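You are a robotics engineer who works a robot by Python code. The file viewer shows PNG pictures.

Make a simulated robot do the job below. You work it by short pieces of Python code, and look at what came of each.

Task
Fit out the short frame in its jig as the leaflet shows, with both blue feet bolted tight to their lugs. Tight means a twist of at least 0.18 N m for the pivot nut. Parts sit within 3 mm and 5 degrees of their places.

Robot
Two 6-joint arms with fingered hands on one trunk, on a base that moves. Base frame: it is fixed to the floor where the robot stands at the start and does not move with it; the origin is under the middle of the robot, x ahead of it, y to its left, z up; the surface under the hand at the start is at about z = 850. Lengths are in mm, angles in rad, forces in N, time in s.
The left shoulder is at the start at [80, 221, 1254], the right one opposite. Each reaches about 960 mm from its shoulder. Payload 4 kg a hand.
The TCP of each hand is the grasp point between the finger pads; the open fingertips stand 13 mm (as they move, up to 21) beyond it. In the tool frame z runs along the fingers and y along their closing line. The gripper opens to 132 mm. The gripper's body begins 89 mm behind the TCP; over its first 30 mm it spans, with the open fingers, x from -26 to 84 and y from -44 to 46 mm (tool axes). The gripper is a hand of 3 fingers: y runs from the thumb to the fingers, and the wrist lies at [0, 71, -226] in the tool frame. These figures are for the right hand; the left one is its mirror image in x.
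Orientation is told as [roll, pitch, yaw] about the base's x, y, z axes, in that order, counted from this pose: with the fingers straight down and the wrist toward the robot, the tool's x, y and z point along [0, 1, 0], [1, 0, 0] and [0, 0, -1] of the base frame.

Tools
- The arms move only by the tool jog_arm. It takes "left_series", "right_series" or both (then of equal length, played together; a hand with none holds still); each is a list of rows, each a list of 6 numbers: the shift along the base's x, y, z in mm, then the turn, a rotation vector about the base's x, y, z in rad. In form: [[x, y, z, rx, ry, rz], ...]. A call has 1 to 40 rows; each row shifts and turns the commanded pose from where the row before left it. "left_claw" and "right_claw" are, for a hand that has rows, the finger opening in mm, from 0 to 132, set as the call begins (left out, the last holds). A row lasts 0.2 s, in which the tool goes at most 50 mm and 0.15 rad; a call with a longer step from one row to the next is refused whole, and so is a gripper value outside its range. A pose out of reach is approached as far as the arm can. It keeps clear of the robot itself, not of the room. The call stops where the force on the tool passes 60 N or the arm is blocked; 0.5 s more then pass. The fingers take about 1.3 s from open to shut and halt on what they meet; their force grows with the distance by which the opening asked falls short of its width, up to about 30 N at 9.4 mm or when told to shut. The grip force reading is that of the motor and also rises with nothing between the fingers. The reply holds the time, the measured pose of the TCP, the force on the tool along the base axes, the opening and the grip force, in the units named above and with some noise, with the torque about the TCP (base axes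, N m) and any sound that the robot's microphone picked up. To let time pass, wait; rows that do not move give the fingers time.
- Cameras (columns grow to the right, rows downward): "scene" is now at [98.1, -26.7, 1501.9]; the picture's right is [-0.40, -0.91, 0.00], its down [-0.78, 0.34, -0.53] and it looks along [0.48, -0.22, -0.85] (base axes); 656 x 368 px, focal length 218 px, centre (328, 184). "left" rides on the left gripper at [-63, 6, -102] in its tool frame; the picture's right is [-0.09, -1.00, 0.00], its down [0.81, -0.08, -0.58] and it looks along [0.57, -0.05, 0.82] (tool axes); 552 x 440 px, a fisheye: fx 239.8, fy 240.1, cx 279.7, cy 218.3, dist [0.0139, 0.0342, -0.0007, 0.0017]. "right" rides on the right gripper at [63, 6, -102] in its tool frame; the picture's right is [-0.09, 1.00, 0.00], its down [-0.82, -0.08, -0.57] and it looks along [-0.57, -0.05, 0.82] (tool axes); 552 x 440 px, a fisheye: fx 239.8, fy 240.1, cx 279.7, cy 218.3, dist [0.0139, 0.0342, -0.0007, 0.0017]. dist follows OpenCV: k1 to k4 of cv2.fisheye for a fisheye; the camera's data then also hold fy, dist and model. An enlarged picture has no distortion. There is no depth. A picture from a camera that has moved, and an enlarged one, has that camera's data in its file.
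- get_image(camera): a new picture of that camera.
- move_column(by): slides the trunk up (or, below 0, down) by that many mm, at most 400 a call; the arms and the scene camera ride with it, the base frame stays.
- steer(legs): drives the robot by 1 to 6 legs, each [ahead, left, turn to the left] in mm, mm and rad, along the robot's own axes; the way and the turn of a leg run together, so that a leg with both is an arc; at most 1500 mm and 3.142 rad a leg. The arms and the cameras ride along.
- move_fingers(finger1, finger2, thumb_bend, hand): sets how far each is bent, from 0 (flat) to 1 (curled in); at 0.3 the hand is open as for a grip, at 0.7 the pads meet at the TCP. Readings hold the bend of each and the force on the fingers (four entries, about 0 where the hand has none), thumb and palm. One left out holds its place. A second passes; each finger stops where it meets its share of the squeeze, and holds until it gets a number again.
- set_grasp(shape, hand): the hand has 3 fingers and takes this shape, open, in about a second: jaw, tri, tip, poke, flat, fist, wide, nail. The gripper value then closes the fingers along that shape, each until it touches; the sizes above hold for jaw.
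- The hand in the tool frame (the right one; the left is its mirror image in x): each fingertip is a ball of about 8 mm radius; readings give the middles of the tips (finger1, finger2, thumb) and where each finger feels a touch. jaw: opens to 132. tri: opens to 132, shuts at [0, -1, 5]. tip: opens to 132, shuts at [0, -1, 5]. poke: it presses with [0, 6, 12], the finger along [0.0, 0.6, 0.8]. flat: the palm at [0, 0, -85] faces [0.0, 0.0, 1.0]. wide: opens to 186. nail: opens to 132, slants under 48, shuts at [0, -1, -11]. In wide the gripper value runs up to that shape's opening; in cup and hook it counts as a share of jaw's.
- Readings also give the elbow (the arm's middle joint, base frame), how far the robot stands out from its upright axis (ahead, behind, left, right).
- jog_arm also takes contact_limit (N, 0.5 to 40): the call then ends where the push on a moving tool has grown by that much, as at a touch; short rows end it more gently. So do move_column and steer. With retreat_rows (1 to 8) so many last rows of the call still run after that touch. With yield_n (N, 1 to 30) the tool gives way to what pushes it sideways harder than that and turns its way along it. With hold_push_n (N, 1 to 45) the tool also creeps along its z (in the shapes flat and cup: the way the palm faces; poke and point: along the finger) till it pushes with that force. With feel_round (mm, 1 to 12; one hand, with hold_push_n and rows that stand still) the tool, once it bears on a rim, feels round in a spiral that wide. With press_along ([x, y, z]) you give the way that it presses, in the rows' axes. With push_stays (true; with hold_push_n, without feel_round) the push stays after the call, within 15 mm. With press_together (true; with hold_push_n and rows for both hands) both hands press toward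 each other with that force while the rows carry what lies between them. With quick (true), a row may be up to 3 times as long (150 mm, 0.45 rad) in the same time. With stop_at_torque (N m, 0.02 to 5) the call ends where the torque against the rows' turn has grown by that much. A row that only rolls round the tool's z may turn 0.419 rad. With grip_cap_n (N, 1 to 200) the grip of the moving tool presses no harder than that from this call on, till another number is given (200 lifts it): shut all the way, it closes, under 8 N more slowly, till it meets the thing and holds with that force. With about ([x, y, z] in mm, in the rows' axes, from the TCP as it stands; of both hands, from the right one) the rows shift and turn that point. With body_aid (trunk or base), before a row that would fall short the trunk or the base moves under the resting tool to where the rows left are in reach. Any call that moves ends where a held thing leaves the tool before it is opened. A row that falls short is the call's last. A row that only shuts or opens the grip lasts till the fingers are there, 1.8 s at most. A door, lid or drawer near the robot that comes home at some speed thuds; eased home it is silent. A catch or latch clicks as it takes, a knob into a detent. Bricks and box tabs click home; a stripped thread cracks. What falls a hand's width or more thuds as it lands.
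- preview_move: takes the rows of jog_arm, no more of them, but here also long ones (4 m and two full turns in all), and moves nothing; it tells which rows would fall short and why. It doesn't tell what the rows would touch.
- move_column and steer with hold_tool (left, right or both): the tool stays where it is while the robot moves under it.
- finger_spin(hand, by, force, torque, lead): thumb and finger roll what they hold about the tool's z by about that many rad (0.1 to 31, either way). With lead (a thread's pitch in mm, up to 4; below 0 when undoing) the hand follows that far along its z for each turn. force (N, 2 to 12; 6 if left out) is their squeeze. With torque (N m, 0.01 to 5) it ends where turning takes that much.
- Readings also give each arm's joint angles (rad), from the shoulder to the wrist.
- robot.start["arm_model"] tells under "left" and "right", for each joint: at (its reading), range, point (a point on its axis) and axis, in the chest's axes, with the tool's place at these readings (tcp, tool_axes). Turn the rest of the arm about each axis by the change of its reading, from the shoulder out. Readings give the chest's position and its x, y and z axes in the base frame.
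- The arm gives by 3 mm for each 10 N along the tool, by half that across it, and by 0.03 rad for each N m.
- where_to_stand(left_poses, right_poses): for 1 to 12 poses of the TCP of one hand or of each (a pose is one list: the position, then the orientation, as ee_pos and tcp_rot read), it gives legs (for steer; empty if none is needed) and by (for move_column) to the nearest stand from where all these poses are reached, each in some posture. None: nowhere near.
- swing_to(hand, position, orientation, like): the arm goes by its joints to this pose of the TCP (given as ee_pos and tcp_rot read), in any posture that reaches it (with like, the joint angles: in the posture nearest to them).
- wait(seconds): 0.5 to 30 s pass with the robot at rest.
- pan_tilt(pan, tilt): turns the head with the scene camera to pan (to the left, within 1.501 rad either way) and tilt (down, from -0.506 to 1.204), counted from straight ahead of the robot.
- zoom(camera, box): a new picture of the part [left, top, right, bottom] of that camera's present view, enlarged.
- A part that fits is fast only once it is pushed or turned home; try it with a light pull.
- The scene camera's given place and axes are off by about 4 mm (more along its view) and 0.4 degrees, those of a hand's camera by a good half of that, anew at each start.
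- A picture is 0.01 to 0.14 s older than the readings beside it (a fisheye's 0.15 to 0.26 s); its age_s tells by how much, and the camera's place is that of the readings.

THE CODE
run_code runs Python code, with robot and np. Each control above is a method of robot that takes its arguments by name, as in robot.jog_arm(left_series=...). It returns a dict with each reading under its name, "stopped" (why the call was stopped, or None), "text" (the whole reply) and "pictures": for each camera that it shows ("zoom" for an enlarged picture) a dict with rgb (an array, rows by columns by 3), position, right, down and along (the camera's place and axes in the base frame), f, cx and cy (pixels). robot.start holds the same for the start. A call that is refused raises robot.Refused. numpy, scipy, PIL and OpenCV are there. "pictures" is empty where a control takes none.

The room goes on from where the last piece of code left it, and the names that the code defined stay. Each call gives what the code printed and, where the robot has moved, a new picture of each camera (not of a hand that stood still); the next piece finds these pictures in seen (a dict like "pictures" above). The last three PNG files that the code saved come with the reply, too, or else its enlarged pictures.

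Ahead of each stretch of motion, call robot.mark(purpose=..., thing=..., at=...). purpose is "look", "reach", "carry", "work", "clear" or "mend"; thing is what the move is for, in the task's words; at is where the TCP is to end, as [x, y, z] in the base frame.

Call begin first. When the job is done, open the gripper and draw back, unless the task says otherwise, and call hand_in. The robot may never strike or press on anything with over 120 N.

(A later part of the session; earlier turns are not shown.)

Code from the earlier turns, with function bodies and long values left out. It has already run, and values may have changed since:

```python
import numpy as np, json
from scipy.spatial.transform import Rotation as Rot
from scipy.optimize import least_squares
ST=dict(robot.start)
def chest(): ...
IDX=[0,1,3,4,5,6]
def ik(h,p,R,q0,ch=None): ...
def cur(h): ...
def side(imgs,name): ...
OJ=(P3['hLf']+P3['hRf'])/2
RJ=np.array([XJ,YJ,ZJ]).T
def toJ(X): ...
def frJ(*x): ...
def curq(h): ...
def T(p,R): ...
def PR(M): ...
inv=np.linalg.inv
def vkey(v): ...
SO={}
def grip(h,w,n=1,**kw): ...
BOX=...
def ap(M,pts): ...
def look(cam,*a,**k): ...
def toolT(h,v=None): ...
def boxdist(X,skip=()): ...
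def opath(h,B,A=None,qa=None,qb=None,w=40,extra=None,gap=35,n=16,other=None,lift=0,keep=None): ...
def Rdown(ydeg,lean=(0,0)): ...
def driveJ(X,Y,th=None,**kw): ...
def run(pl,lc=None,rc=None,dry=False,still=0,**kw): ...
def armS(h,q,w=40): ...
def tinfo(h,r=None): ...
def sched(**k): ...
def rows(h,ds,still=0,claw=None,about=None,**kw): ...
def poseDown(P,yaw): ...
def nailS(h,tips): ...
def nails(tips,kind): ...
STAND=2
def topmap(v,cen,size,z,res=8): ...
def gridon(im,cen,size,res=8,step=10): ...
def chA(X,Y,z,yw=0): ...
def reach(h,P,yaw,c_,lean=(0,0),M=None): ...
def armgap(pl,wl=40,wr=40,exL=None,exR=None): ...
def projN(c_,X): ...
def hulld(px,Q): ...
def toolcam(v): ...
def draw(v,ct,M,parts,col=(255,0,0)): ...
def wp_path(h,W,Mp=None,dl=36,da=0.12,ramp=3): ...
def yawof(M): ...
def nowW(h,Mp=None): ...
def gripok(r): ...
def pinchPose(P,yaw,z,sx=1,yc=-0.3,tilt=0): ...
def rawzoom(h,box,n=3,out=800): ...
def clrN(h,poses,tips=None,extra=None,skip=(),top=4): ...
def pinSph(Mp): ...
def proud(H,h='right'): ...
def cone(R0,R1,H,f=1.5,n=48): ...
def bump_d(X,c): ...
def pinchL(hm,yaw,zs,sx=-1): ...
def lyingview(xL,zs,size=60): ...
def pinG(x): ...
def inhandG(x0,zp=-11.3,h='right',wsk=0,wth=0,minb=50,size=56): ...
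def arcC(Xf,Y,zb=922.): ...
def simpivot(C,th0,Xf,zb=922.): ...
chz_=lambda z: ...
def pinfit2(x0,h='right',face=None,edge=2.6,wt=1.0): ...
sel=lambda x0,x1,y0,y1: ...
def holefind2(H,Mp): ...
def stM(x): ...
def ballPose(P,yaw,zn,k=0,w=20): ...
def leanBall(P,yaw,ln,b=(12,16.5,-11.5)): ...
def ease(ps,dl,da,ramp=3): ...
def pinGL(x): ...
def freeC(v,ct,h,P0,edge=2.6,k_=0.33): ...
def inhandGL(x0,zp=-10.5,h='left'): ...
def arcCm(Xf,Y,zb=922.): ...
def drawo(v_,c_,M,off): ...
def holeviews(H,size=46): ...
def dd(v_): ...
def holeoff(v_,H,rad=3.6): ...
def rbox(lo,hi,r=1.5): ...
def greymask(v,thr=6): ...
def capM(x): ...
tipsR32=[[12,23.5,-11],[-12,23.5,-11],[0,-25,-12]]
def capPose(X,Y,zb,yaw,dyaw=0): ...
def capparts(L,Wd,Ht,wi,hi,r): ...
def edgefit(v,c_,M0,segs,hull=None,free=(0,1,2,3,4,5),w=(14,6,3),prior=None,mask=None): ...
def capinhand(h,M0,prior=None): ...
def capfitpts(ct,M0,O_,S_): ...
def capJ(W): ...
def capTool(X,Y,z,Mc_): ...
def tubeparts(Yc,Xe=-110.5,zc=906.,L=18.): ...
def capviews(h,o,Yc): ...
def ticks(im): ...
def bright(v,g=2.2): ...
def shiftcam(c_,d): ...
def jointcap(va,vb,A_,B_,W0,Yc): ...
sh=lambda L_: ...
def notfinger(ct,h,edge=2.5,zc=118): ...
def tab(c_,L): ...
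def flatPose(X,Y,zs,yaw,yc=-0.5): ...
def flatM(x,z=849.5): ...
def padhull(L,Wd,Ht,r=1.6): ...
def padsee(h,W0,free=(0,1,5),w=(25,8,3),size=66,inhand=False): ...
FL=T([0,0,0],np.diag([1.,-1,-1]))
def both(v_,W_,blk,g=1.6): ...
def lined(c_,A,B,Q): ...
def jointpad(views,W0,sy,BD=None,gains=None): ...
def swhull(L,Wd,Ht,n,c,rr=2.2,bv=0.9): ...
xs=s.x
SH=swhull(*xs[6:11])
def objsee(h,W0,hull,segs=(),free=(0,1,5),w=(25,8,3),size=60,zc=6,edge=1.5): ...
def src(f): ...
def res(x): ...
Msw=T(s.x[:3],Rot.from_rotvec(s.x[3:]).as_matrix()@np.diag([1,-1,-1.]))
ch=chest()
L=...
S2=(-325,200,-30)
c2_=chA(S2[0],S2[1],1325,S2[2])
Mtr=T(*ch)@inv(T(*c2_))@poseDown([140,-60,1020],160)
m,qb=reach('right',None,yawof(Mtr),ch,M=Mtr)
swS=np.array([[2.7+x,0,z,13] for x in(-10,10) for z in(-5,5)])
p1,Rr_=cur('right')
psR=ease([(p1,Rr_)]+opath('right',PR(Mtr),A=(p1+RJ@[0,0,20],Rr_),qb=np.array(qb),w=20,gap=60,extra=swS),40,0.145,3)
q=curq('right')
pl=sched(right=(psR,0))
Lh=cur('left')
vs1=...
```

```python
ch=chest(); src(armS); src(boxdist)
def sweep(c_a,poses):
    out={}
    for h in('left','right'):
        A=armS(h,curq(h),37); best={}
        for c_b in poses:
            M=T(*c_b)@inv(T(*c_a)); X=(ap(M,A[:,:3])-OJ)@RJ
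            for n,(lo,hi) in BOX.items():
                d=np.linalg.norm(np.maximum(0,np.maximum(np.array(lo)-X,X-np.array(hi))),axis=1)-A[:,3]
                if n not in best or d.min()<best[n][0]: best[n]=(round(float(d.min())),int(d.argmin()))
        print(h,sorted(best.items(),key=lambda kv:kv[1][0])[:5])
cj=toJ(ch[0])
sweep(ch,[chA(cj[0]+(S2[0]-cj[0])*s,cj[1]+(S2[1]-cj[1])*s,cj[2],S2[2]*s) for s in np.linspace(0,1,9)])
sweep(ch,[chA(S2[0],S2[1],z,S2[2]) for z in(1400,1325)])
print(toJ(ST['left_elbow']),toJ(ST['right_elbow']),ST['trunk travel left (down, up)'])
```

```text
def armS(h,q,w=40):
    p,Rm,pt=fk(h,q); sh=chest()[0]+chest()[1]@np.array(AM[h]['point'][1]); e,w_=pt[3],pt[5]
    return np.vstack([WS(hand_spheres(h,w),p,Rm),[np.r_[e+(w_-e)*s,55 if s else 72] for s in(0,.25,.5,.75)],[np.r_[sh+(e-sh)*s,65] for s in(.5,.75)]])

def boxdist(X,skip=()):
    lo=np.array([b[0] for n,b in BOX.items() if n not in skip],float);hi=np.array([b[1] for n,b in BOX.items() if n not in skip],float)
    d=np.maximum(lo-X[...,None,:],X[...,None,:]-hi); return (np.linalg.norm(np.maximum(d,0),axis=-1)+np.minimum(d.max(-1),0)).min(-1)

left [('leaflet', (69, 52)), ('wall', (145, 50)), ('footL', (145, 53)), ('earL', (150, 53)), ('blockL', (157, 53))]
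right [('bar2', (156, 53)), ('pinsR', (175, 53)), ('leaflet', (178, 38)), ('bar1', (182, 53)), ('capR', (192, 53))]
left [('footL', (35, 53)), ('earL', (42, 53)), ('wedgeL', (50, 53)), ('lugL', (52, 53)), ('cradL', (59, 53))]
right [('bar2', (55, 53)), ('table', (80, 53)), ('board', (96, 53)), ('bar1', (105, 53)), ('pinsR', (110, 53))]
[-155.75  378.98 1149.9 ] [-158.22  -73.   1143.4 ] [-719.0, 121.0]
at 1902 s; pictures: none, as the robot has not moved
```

```python
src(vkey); print(STAND,SO)
robot.mark(purpose="reach", thing="black pad", at=frJ([499,404,848]).round(1).tolist())
r=driveJ(S2[0],S2[1],th=np.radians(S2[2])); ch=chest(); print(np.degrees(np.arctan2((RJ.T@ch[1])[1,0],(RJ.T@ch[1])[0,0])))
sweep(ch,[(ch[0]+[0,0,z-ch[0][2]],ch[1]) for z in(1400,1330)]); tinfo('right',r)
```

```text
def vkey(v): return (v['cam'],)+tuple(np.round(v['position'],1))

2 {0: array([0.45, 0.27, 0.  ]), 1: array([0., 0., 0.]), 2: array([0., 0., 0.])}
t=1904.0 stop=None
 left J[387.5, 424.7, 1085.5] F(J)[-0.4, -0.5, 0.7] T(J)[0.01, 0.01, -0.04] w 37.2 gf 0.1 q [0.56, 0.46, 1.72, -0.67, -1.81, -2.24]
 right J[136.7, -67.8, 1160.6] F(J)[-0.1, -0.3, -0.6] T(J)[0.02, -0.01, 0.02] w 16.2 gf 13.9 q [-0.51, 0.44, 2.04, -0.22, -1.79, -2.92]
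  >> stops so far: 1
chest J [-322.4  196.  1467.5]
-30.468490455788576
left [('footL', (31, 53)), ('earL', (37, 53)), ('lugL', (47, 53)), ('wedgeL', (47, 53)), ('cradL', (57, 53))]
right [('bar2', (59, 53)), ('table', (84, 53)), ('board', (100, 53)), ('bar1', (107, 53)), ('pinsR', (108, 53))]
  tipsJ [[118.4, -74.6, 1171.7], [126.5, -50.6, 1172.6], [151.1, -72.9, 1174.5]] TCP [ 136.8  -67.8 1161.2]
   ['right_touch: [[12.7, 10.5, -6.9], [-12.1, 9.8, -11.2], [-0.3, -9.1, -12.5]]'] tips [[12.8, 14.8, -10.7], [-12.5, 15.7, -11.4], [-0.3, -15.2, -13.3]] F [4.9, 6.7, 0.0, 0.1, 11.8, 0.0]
at 1904 s; pictures: scene, right, left
```

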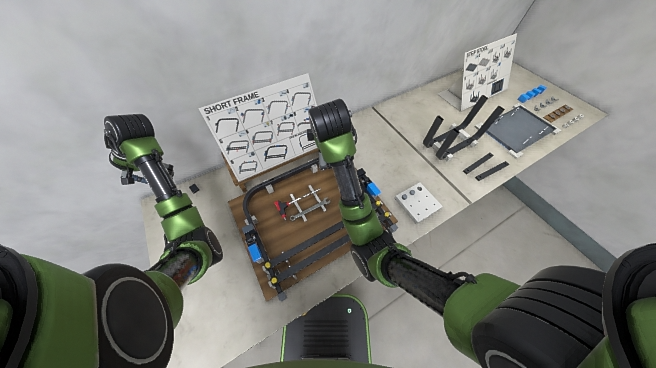

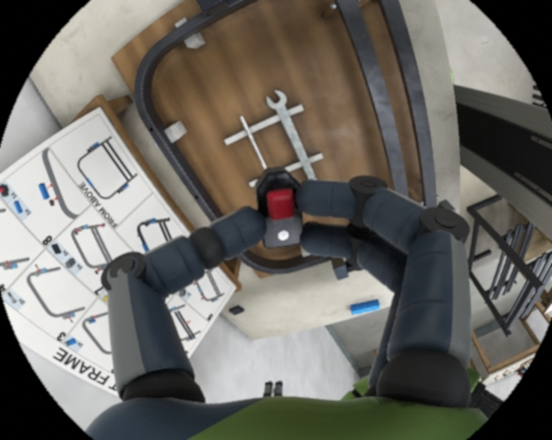

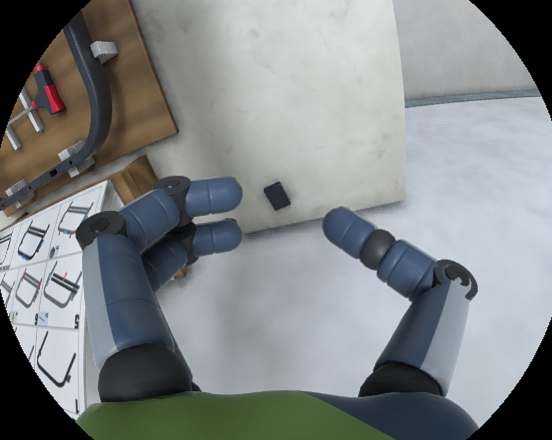

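```python
Mt=toolT('right'); vs3=look('right',ap(Mt,[[1.8,0,-2]])[0],70,900,n=5); side([ticks(bright(vs3,1.5)),draw(vs3,toolcam(vs3),Msw,[SH])],'a.png')
print(r['text'])
```

```text
time_s: 1904.0
left_ee_pos: [889.9, 123.6, 1085.5]
left_tcp_rot: [-0.002, 0.008, -2.077]
left_contact_force: [-0.5, -0.4, 0.7]
left_torque: [0.01, 0.01, -0.04]
left_width: 37.2
left_finger_force: 0.1
left_shape: nail
left_bend: [0.63, 0.63, 0.48]
left_finger forces: [0.0, 0.0, 0.0, 0.1, 0.0, 0.1]
left_fingertips: [[-12.5, 25.6, -11.4], [12.5, 26.1, -11.4], [0.1, -28.0, -12.3]]
left_joint angles: [0.555, 0.464, 0.0, 1.719, -0.668, -1.808, -2.244]
left_elbow: [545.3, 96.6, 1151.0]
right_ee_pos: [571.5, -328.1, 1160.6]
right_tcp_rot: [-0.007, 0.002, 2.637]
right_contact_force: [-0.1, -0.3, -0.6]
right_torque: [0.02, -0.01, 0.02]
right_width: 16.2
right_finger_force: 13.9
right_shape: nail
right_bend: [0.71, 0.71, 0.51]
right_finger forces: [4.9, 6.7, 0.0, 0.1, 11.8, 0.0]
right_fingertips: [[12.8, 14.8, -10.7], [-12.5, 15.7, -11.4], [-0.3, -15.2, -13.3]]
right_touch: [[12.7, 10.5, -6.9], [-12.1, 9.8, -11.2], [-0.3, -9.1, -12.5]]
right_joint angles: [-0.511, 0.44, 0.0, 2.035, -0.216, -1.792, -2.922]
right_elbow: [266.4, -254.6, 1141.3]
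trunk travel left (down, up): [-719.0, 121.0]
robot x, y, heading: [146.3, -2.1, -0.682]
stands out: [609.0, 290.0, 642.0, 313.0]
chest position: [154.7, -1.5, 1467.5]
chest axes: [[0.7808, -0.6248, -0.0039], [0.6248, 0.7808, -0.0033], [0.0051, 0.0002, 1.0]]
head pan, tilt: [0.0, 1.009]
stops so far: 1
at 1904 s; pictures: a.png
```

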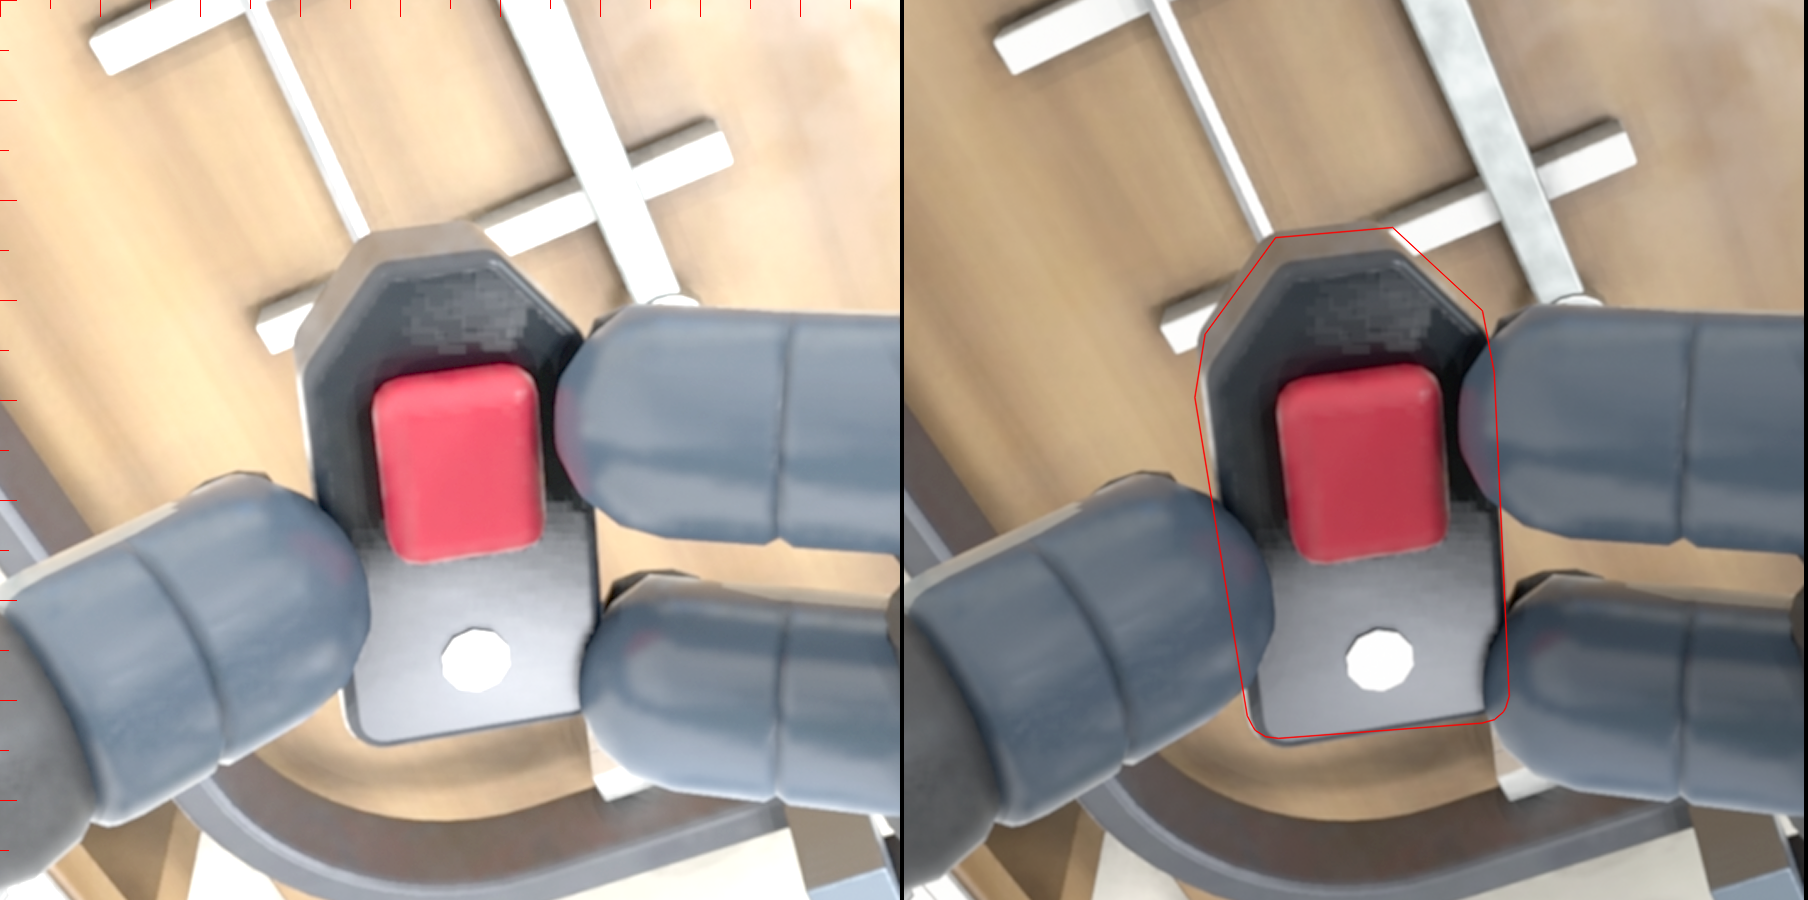

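```python
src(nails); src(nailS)
print(nails(ST['right_fingertips'],'nail'))
# rocker and dot from the first picture
def backp(ct,px,M,z):
    d=ct['along']+ct['right']*(px[0]-ct['cx'])/ct['f']+ct['down']*(px[1]-ct['cy'])/ct['f']; o=ap(inv(M),[ct['position']])[0]; d=M[:3,:3].T@d; return o+d*(z-o[2])/d[2]
ct1=toolcam(vs1); Ht=xs[8]
dot=backp(ct1,(475,677),Msw,Ht+0.3); print('dot',dot)
ct3=toolcam(vs3)
sil=np.array([(375,232),(420,226),(462,222),(480,228),(530,280),(575,330),(598,540),(600,590),(560,717),(470,731),(385,745),(360,735),(345,700),(314,480),(303,410),(295,355),(330,285),(355,250)],float)
def mk(x): return T(x[:3],Rot.from_rotvec(x[3:6]).as_matrix()@np.diag([1,-1,-1.]))
def res(x):
    M=mk(x)
    return np.r_[hulld(projN(ct3,ap(M,SH)),sil),lined(ct3,*ap(M,[[xs[6]/2-.3,-3,Ht-0.3],[xs[6]/2-.3,3,Ht-0.3]]),[(385,262),(490,252)]),(projN(ct3,ap(M,[dot]))[0]-(476,660))]
s=least_squares(res,[2.7,0,-1,0,-0.2,0],loss='soft_l1',f_scale=1.5,x_scale=[1,1,1,.03,.03,.03]); print(s.x[:3].round(2),np.degrees(s.x[3:]).round(1),np.sqrt(np.mean(s.fun**2)))
Msw3=mk(s.x); side([draw(vs3,ct3,Msw3,[SH])],'a.png')
print('tips in switch frame',ap(inv(Msw3),ST['right_fingertips']).round(1),ap(inv(Msw),[[11.6,15.7,-11.3],[-12.5,15.7,-11.4],[0,-15.7,-13.3]]).round(1))
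print('touch',ap(inv(Msw3),ST['right_touch']).round(1))
```

```text
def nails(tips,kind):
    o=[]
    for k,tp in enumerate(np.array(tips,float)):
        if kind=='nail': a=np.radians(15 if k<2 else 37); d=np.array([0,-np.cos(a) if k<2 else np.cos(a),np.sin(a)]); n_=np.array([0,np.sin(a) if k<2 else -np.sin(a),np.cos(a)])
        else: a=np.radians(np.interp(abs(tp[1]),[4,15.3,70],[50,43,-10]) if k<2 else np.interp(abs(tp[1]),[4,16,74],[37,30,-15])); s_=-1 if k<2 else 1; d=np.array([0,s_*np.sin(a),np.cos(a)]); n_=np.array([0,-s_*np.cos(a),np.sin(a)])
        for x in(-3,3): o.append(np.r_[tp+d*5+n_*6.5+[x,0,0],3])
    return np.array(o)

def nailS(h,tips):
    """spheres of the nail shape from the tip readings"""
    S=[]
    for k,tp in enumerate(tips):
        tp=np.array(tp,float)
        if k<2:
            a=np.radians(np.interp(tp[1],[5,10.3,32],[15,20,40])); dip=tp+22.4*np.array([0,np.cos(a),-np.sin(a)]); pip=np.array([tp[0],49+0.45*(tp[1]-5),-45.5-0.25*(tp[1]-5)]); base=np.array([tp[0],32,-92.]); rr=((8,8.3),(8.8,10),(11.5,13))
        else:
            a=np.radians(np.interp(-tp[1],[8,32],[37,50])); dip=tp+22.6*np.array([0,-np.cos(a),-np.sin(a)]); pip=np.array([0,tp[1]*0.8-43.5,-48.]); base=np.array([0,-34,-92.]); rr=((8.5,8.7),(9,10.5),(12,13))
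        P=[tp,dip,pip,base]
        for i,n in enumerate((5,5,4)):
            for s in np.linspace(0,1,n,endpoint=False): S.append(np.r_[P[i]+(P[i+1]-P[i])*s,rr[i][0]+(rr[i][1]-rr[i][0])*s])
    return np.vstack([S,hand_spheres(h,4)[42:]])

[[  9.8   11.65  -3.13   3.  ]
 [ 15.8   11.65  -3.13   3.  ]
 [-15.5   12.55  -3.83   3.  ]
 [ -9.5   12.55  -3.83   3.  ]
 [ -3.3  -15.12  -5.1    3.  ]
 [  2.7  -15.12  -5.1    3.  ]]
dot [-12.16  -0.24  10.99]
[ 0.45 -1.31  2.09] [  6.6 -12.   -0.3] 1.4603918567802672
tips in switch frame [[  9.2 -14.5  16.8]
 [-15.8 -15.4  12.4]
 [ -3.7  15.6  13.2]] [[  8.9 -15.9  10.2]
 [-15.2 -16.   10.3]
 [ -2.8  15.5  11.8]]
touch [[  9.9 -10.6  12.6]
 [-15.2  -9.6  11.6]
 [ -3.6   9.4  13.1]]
at 1904 s; pictures: a.png
```

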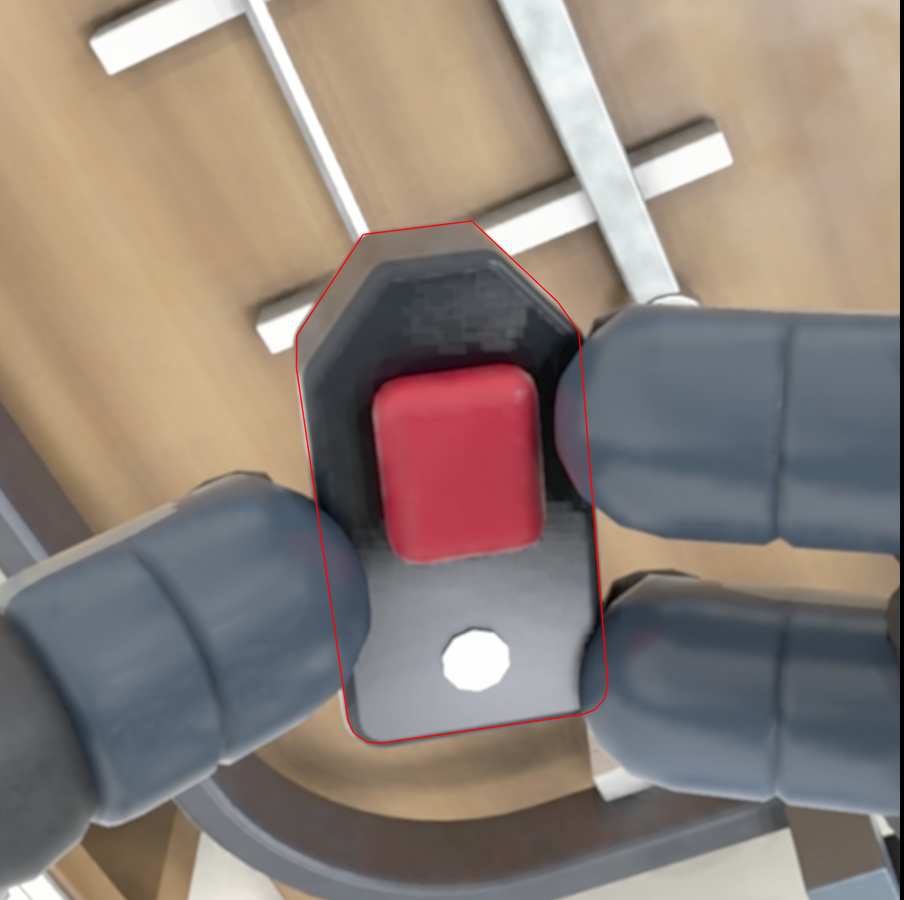

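```python
Msw3c=mk(np.r_[1.4,-1.2,0.4,s.x[3:]]); print(ap(inv(Msw3c),ST['right_touch']).round(1))
def swPose(X,Y,z,yaw): return T(frJ([X,Y,z]),Rdown(yaw)@np.diag([1,-1,-1.]))
ch=chest()
for X,Y,yw in((230,-140,150),(220,-140,140),(210,-140,135),(200,-145,120),(85,-140,120),(85,-100,110)):
    M=swPose(X,Y,873,yw)@inv(Msw3c); M2=swPose(X,Y,873,yw)@inv(T([2,0,-5],np.diag([1,-1,-1.])))
    print((X,Y,yw),reach('right',None,yw,ch,M=M),round(reach('right',None,yw,ch,M=M2)[0],2),round(reach('right',None,yw,(ch[0]-[0,0,137],ch[1]),M=M2)[0],2)); clrN('right',[PR(M),PR(M2)],tipsR32,skip=('table','board'),top=3)
vb=look('scene',frJ([200,-130,865]),260,900,n=3); side([gridon(topmap(vb,(190,-120),240,861,4),(190,-120),240,4,20)],'a.png')
```

```text
[[  9.3 -10.7  10.8]
 [-15.8  -9.7   9.7]
 [ -4.2   9.3  11.3]]
(230, -140, 150) (0.42, [-0.46, 0.64, 0.0, 0.79, -0.49, -1.0, -2.58]) 0.38 0.25
 clear right [('topbar', (8.5, 0, 38)), ('key', (13.1, 0, 19)), ('padR', (24.4, 1, 49))]
(220, -140, 140) (0.52, [-0.47, 0.64, 0.0, 0.77, -0.55, -1.09, -2.4]) 0.6 0.43
 clear right [('key', (8.9, 1, 19)), ('padR', (20.9, 1, 49)), ('topbar', (23.7, 0, 38))]
(210, -140, 135) (0.56, [-0.47, 0.63, 0.0, 0.81, -0.57, -1.14, -2.33]) 0.7 0.51
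 clear right [('key', (7.1, 1, 19)), ('spanner', (22.3, 1, 7)), ('padR', (22.7, 1, 49))]
(200, -145, 120) (0.49, [-0.45, 0.66, 0.0, 0.74, -0.61, -1.26, -2.09]) 0.82 0.52
 clear right [('key', (8.1, 1, 20)), ('tubeR', (11.5, 1, 38)), ('spanner', (18.3, 1, 6))]
(85, -140, 120) (0.56, [-0.45, 0.26, 0.0, 1.38, -0.58, -1.45, -2.23]) 0.57 0.41
 clear right [('tubeR', (16.5, 1, 38)), ('blockR', (22.1, 0, 38)), ('bar1', (22.7, 1, 49))]
(85, -100, 110) (0.42, [-0.52, 0.29, 0.0, 1.34, -0.61, -1.58, -2.02]) 0.59 0.28
 clear right [('spanner', (20.0, 0, 14)), ('bar1', (21.5, 1, 49)), ('key', (40.0, 0, 14))]
at 1904 s; pictures: a.png
```

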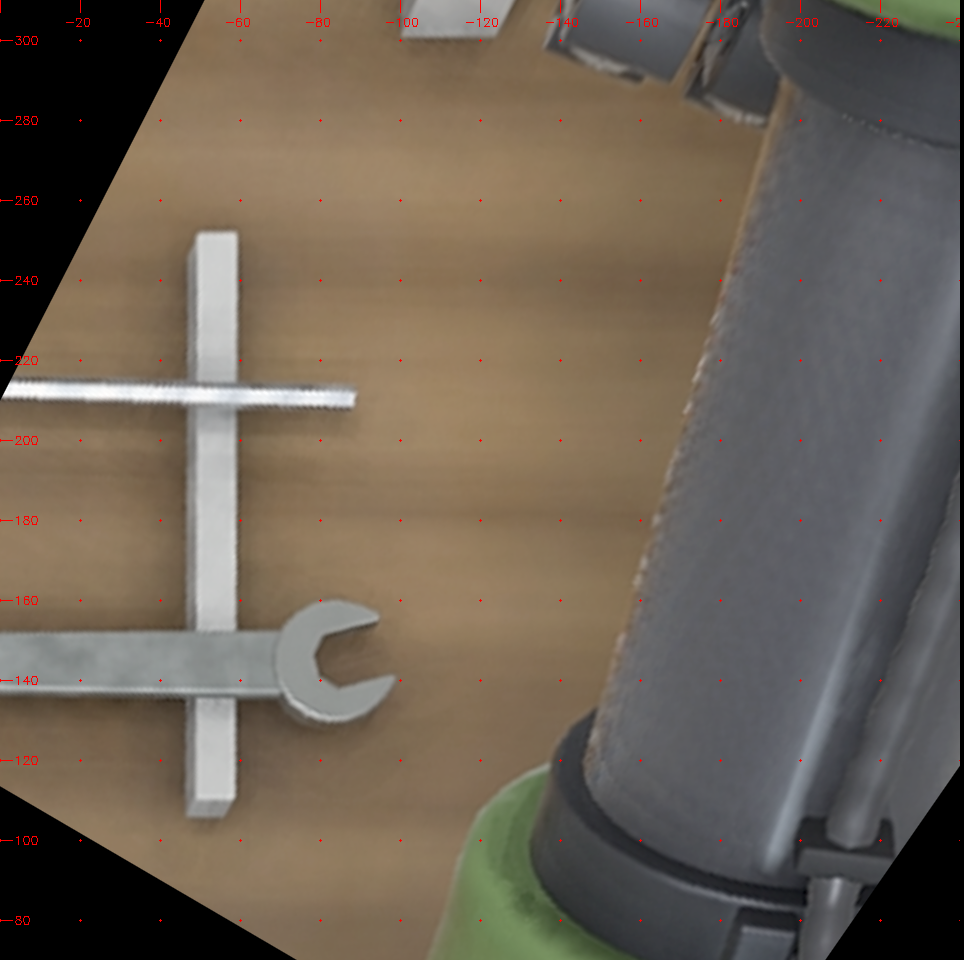

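```python
Mp=Msw3c@FL; W0=nowW('right',Mp); print(W0)
psR=wp_path('right',[W0,[195,-122,1030,150],[218,-143,940,145],[218,-143,893,145]],Mp,dl=30,da=0.1,ramp=3)
clrN('right',psR,None,skip=('table','board')); pl=sched(right=(psR,0)); print(len(psR))
if run(pl,dry=True):
    robot.mark(purpose="mend", thing="switch", at=psR[-1][0].round(1).tolist())
    r=run(pl,still=2); tinfo('right',r)
    Mt=toolT('right'); vs4=look('right',ap(Mt,[[1.8,0,-2]])[0],70,900,n=4); side([ticks(bright(vs4,1.5)),draw(vs4,toolcam(vs4),Msw3,[SH])],'a.png')
```

```text
[ 137.46  -69.51 1160.75  158.91]
 clear right [('key', (27.7, 13, 19)), ('topbar', (30.4, 13, 38)), ('tubeR', (42.6, 13, 38)), ('spanner', (49.6, 13, 19))]
14
 right: 13 rows, ik err 0.0000, margins [1.36 0.9  0.55 2.37 0.23 0.08], end q [-0.46  0.59  0.    0.92 -0.49 -1.12 -2.54], elbow zmin 1145
every row is in reach
 right: 13 rows, ik err 0.0000, margins [1.36 0.9  0.55 2.37 0.23 0.08], end q [-0.46  0.59  0.    0.92 -0.49 -1.12 -2.54], elbow zmin 1145
t=1907.1 stop=None
 right J[216.5, -140.3, 893.7] F(J)[0.0, -0.1, 0.0] T(J)[0.01, 0.02, -0.03] w 16.3 gf 14.1 q [-0.46, 0.58, 0.96, -0.49, -1.14, -2.55]
  >> stops so far: 1
  right J [ 216.5 -140.3  893.7]  miss(J) [-1.3  0.8  1. ] rot miss [ 2. -4. -2.]
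  tipsJ [[201.2, -140.2, 910.7], [213.5, -120.2, 904.4], [231.9, -147.9, 905.3]] TCP [ 216.8 -140.6  894.1]
   ['right_touch: [[12.7, 9.5, -5.6], [-11.6, 10.1, -10.5], [0.1, -10.3, -12.7]]'] tips [[11.8, 14.6, -12.9], [-12.5, 15.7, -11.4], [-0.3, -15.2, -13.3]] F [4.6, 6.2, 0.1, 0.0, 11.2, 0.0]
at 1907 s; pictures: scene, right, a.png
```

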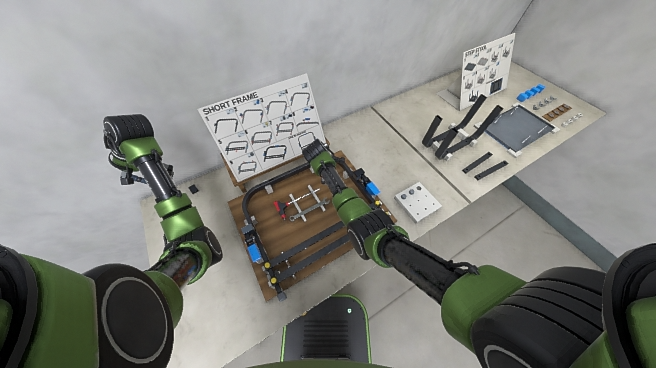

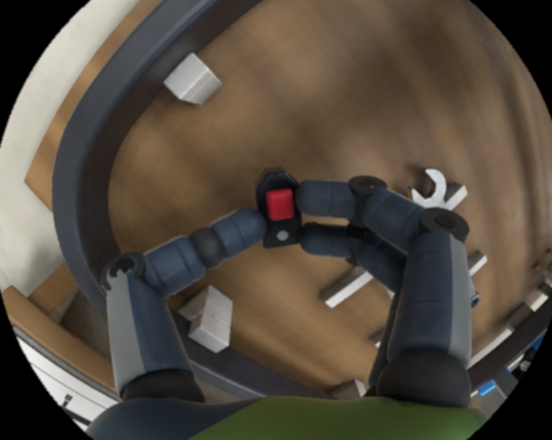

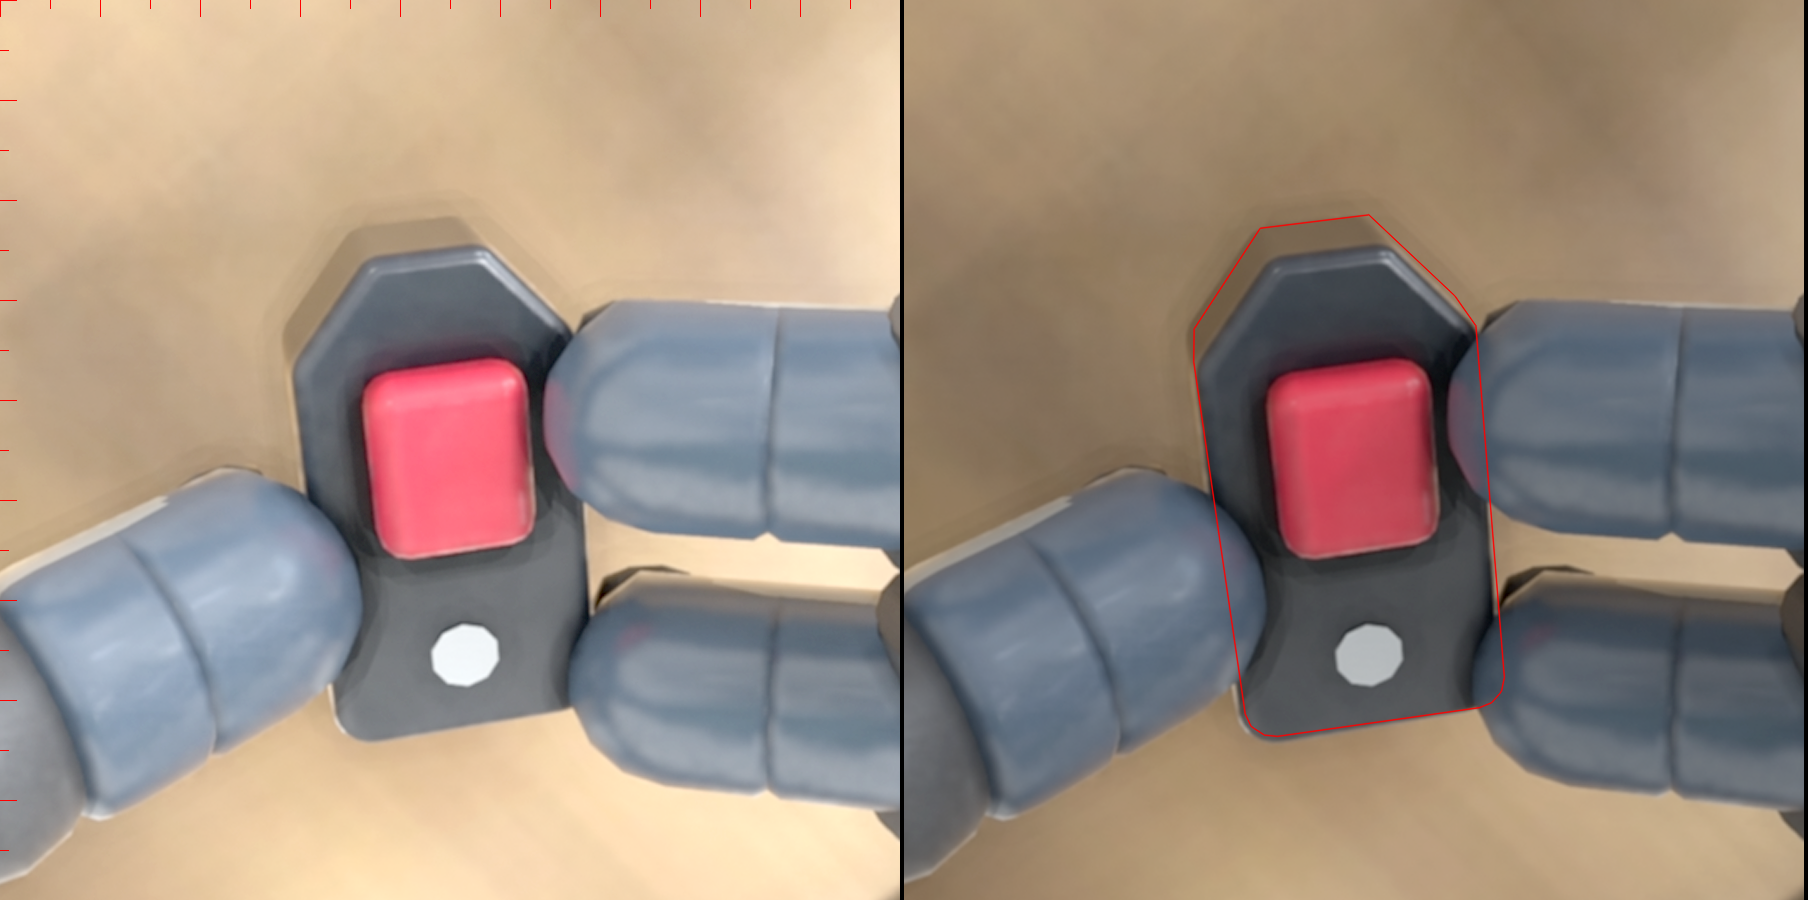

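```python
Wsw=Mt@Msw3c; print(toJ(Wsw[:3,3]),(RJ.T@Wsw[:3,2]).round(3))
v2=look('scene',Wsw[:3,3],90,900,n=6); v3=look('left',Wsw[:3,3],90,900,n=6) if False else None
side([ticks(bright(v2,1.5))],'a.png')
```

```text
[ 216.87 -142.45  893.84] [-0. -0.  1.]
at 1907 s; pictures: a.png
```

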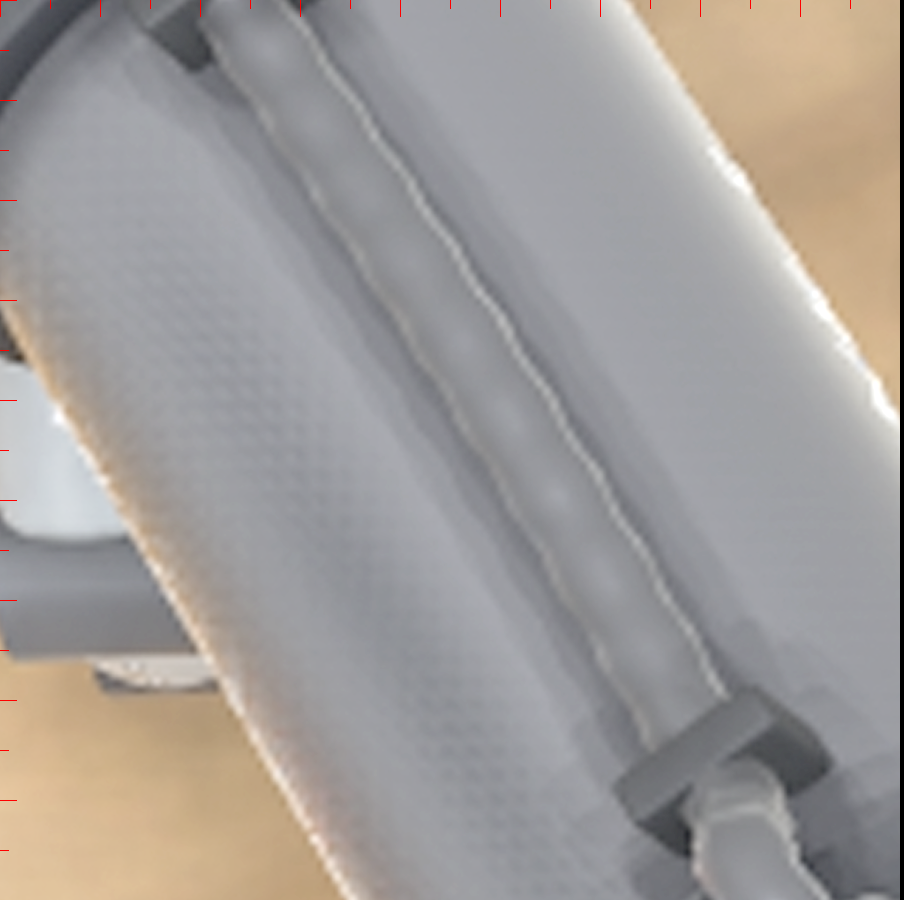

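```python
robot.mark(purpose="mend", thing="switch", at=(cur('right')[0]-[0,0,20]).round(1).tolist())
r=rows('right',[(0,0,-3),(0,0,-3),(0,0,-2)]+[(0,0,-1.2)]*18,contact_limit=1.5); tinfo('right',r)
Mt=toolT('right'); vs5=look('right',ap(Mt,[[1.8,0,-2]])[0],70,900,n=4); side([ticks(bright(vs5,1.5)),draw(vs5,toolcam(vs5),Msw3,[SH])],'a.png'); print(toJ((Mt@Msw3c)[:3,3]))
```

```text
t=1910.5 stop=stopped in row 14 (right hand): the force on the tool changed by as much as was asked; the commanded pose now lies on the row's line, as far along as the tool got
 right J[216.7, -142.1, 875.2] F(J)[-0.3, -0.1, 0.9] T(J)[-0.0, 0.03, -0.04] w 15.5 gf 13.8 q [-0.46, 0.59, 0.87, -0.51, -1.08, -2.51]
  >> stops so far: 1 | stopped in row 14 (right hand): the force on the tool changed by as much as was asked; the commanded pose now lies on the row's line, as far along as the tool got
  tipsJ [[201.4, -141.8, 891.8], [214.4, -122.6, 885.6], [232.7, -149.9, 884.8]] TCP [ 217.1 -142.2  875.2]
   ['right_touch: [[12.6, 9.7, -5.0], [-12.1, 10.0, -11.3], [0.0, -9.8, -11.9]]'] tips [[11.8, 14.6, -12.9], [-12.1, 14.8, -11.6], [-0.5, -16.0, -11.8]] F [4.9, 6.3, 0.1, 0.1, 10.8, 0.0]
[ 217.17 -144.06  874.98]
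at 1910 s; pictures: scene, right, a.png
```

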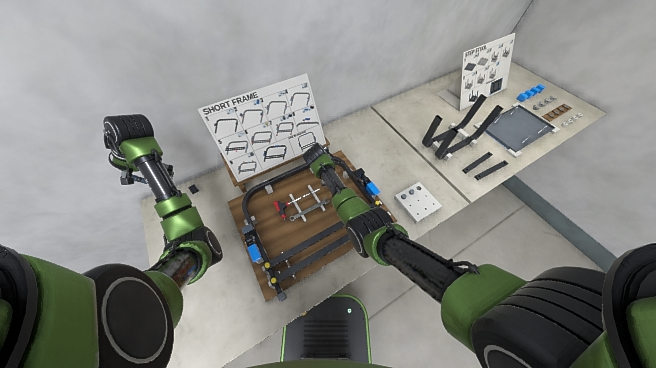

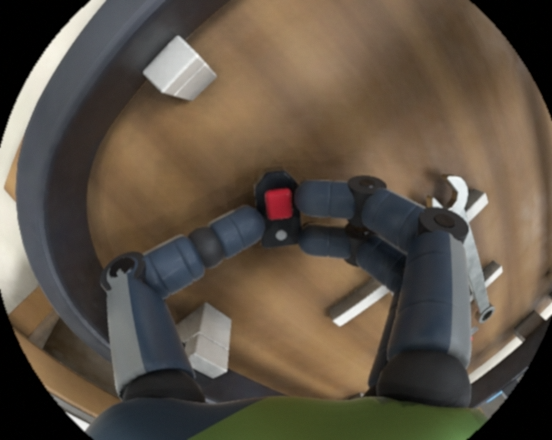

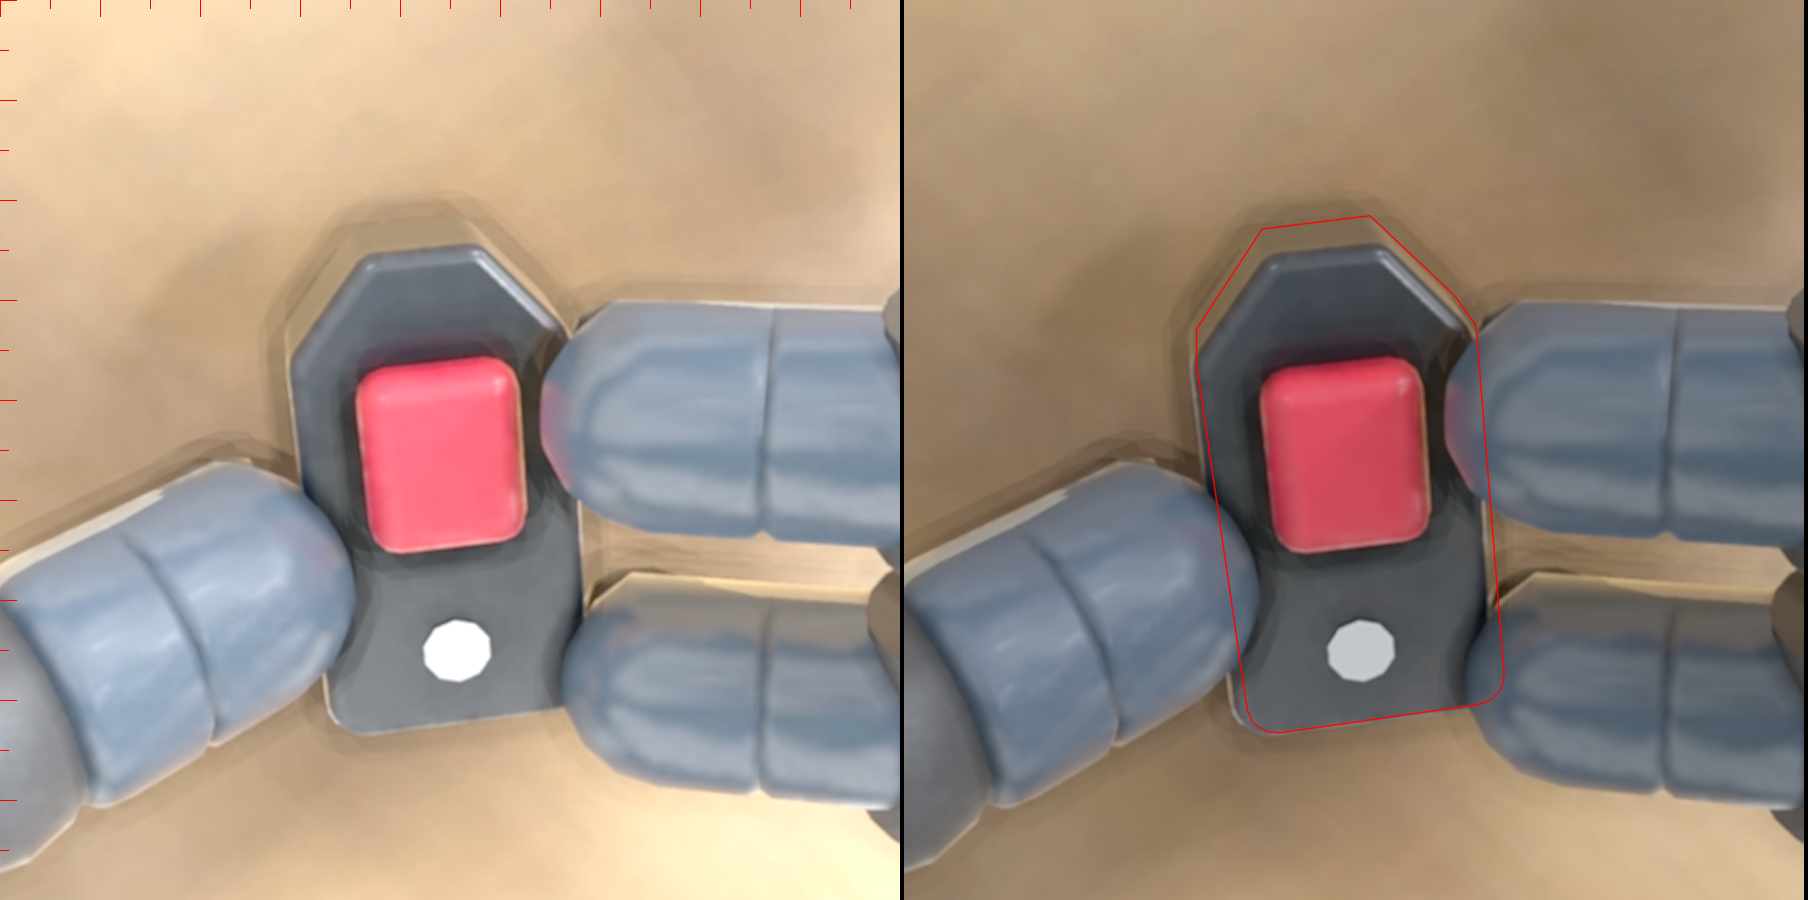

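```python
Wb=Mt@Msw3c
r=grip('right',25,2); tinfo('right',r)
Mt=toolT('right'); vs6=look('right',ap(Mt,[[1.8,0,-2]])[0],70,900,n=5); side([ticks(bright(vs6,1.3)),draw(vs6,toolcam(vs6),Msw3,[SH])],'a.png')
```

```text
t=1911.6 stop=None
 right J[218.3, -140.2, 876.6] F(J)[0.1, -0.5, -0.1] T(J)[0.0, -0.03, -0.03] w 24.6 gf 0.0 q [-0.46, 0.59, 0.88, -0.51, -1.08, -2.51]
  >> stops so far: 1
  tips [[11.5, 19.5, -10.6], [-12.5, 19.7, -11.4], [-0.4, -21.4, -11.4]] forces [0.0, 0.0, 0.0, 0.0, 0.0, 0.1]
  tipsJ [[198.2, -137.1, 890.9], [211.6, -117.6, 886.7], [237.8, -151.4, 884.7]] TCP [ 218.  -140.4  876.1]
   [] tips [[11.5, 19.5, -10.6], [-12.5, 19.7, -11.4], [-0.4, -21.4, -11.4]] F [0.0, 0.0, 0.0, 0.0, 0.0, 0.1]
at 1912 s; pictures: scene, right, a.png
```

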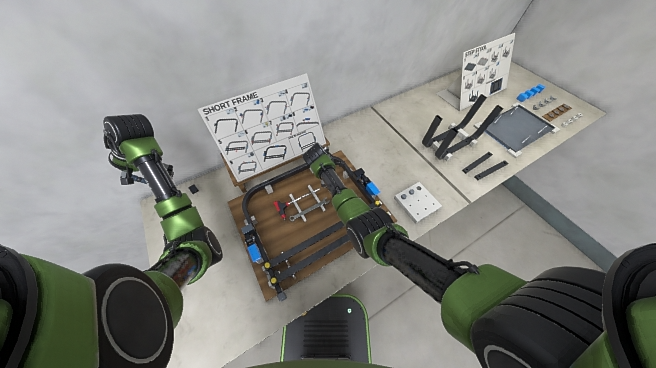

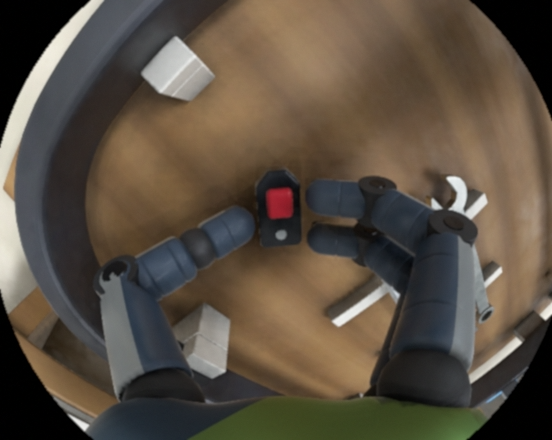

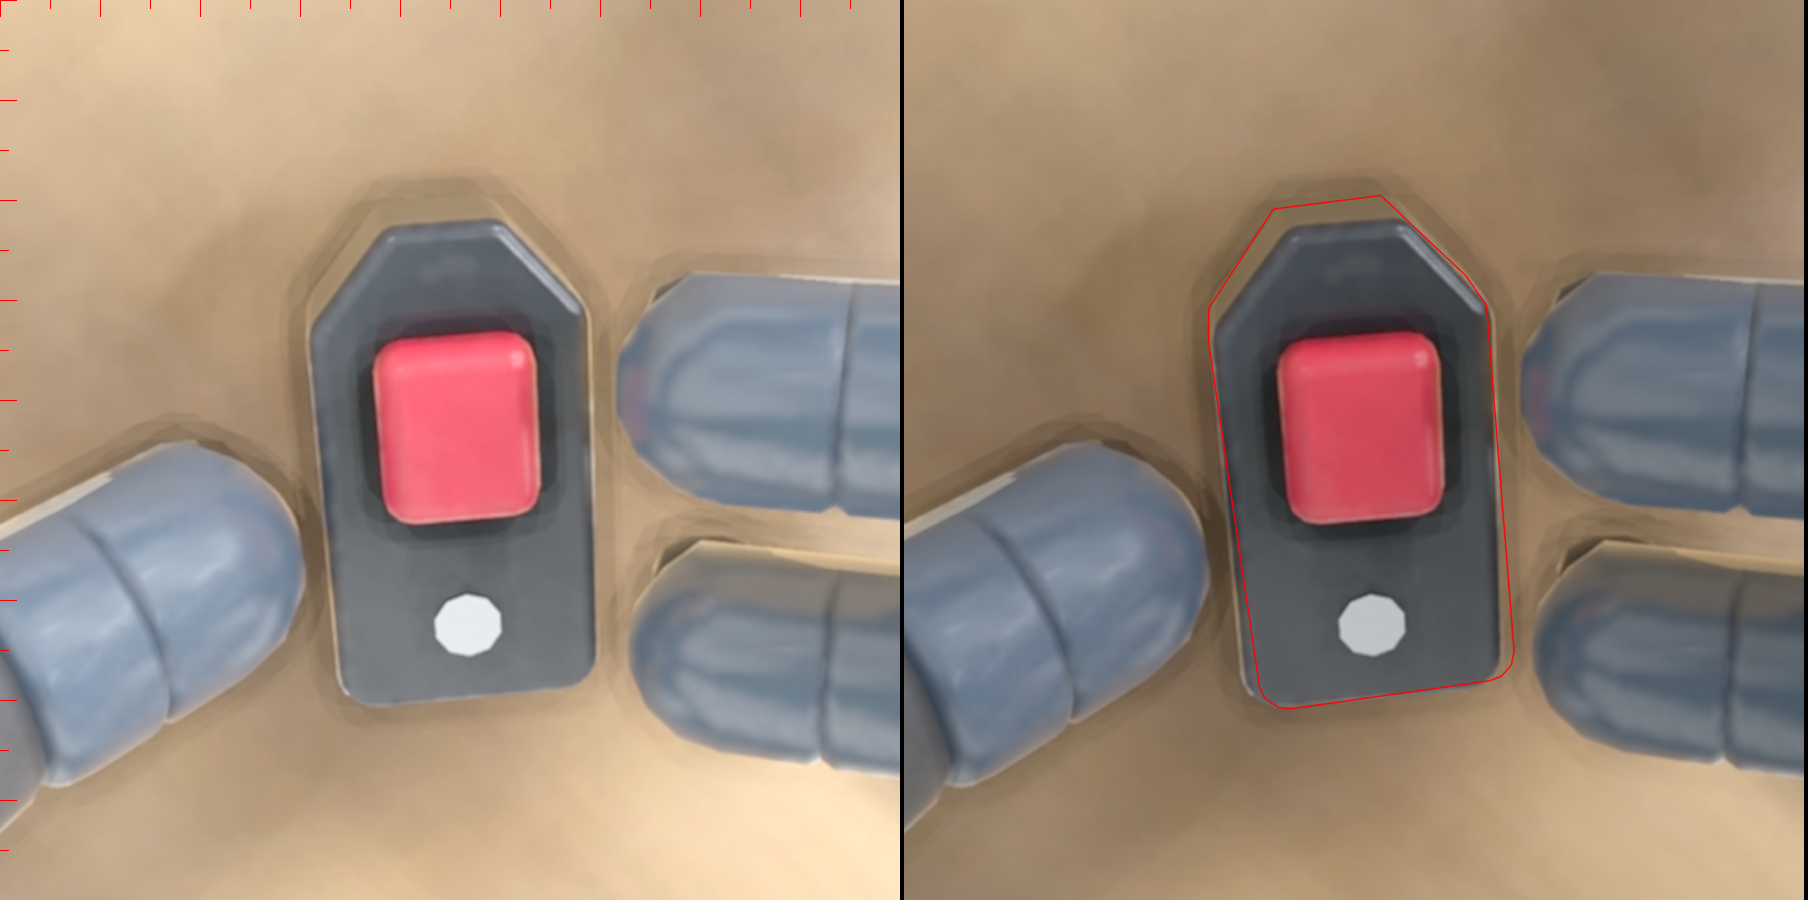

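```python
ct6=toolcam(vs6)
sil=np.array([(385,203),(430,200),(480,198),(540,250),(585,298),(597,400),(598,600),(596,670),(560,691),(470,699),(385,706),(355,703),(338,690),(326,560),(315,430),(307,320),(330,275),(360,235)],float)
def mkW(x): return swPose(x[0],x[1],x[2],x[3])
def res(x):
    M=inv(Mt)@mkW(x)
    return np.r_[hulld(projN(ct6,ap(M,SH)),sil),lined(ct6,*ap(M,[[xs[6]/2-.3,-3,Ht-0.3],[xs[6]/2-.3,3,Ht-0.3]]),[(395,229),(490,223)]),(projN(ct6,ap(M,[dot]))[0]-(468,624))]
s=least_squares(res,[217,-144,875,145],loss='soft_l1',f_scale=1.5); print(s.x.round(2),np.sqrt(np.mean(s.fun**2))); xw=s.x.copy()
side([draw(vs6,ct6,inv(Mt)@mkW(xw),[SH])],'a.png'); print('tips in switch frame',ap(inv(mkW(xw))@Mt,ST['right_fingertips']).round(1))
```

```text
[ 218.31 -142.19  875.08  141.23] 2.5598470350611917
tips in switch frame [[  8.7 -18.9  15.8]
 [-14.9 -20.6  11.7]
 [ -5.   21.    9.6]]
at 1912 s; pictures: a.png
```

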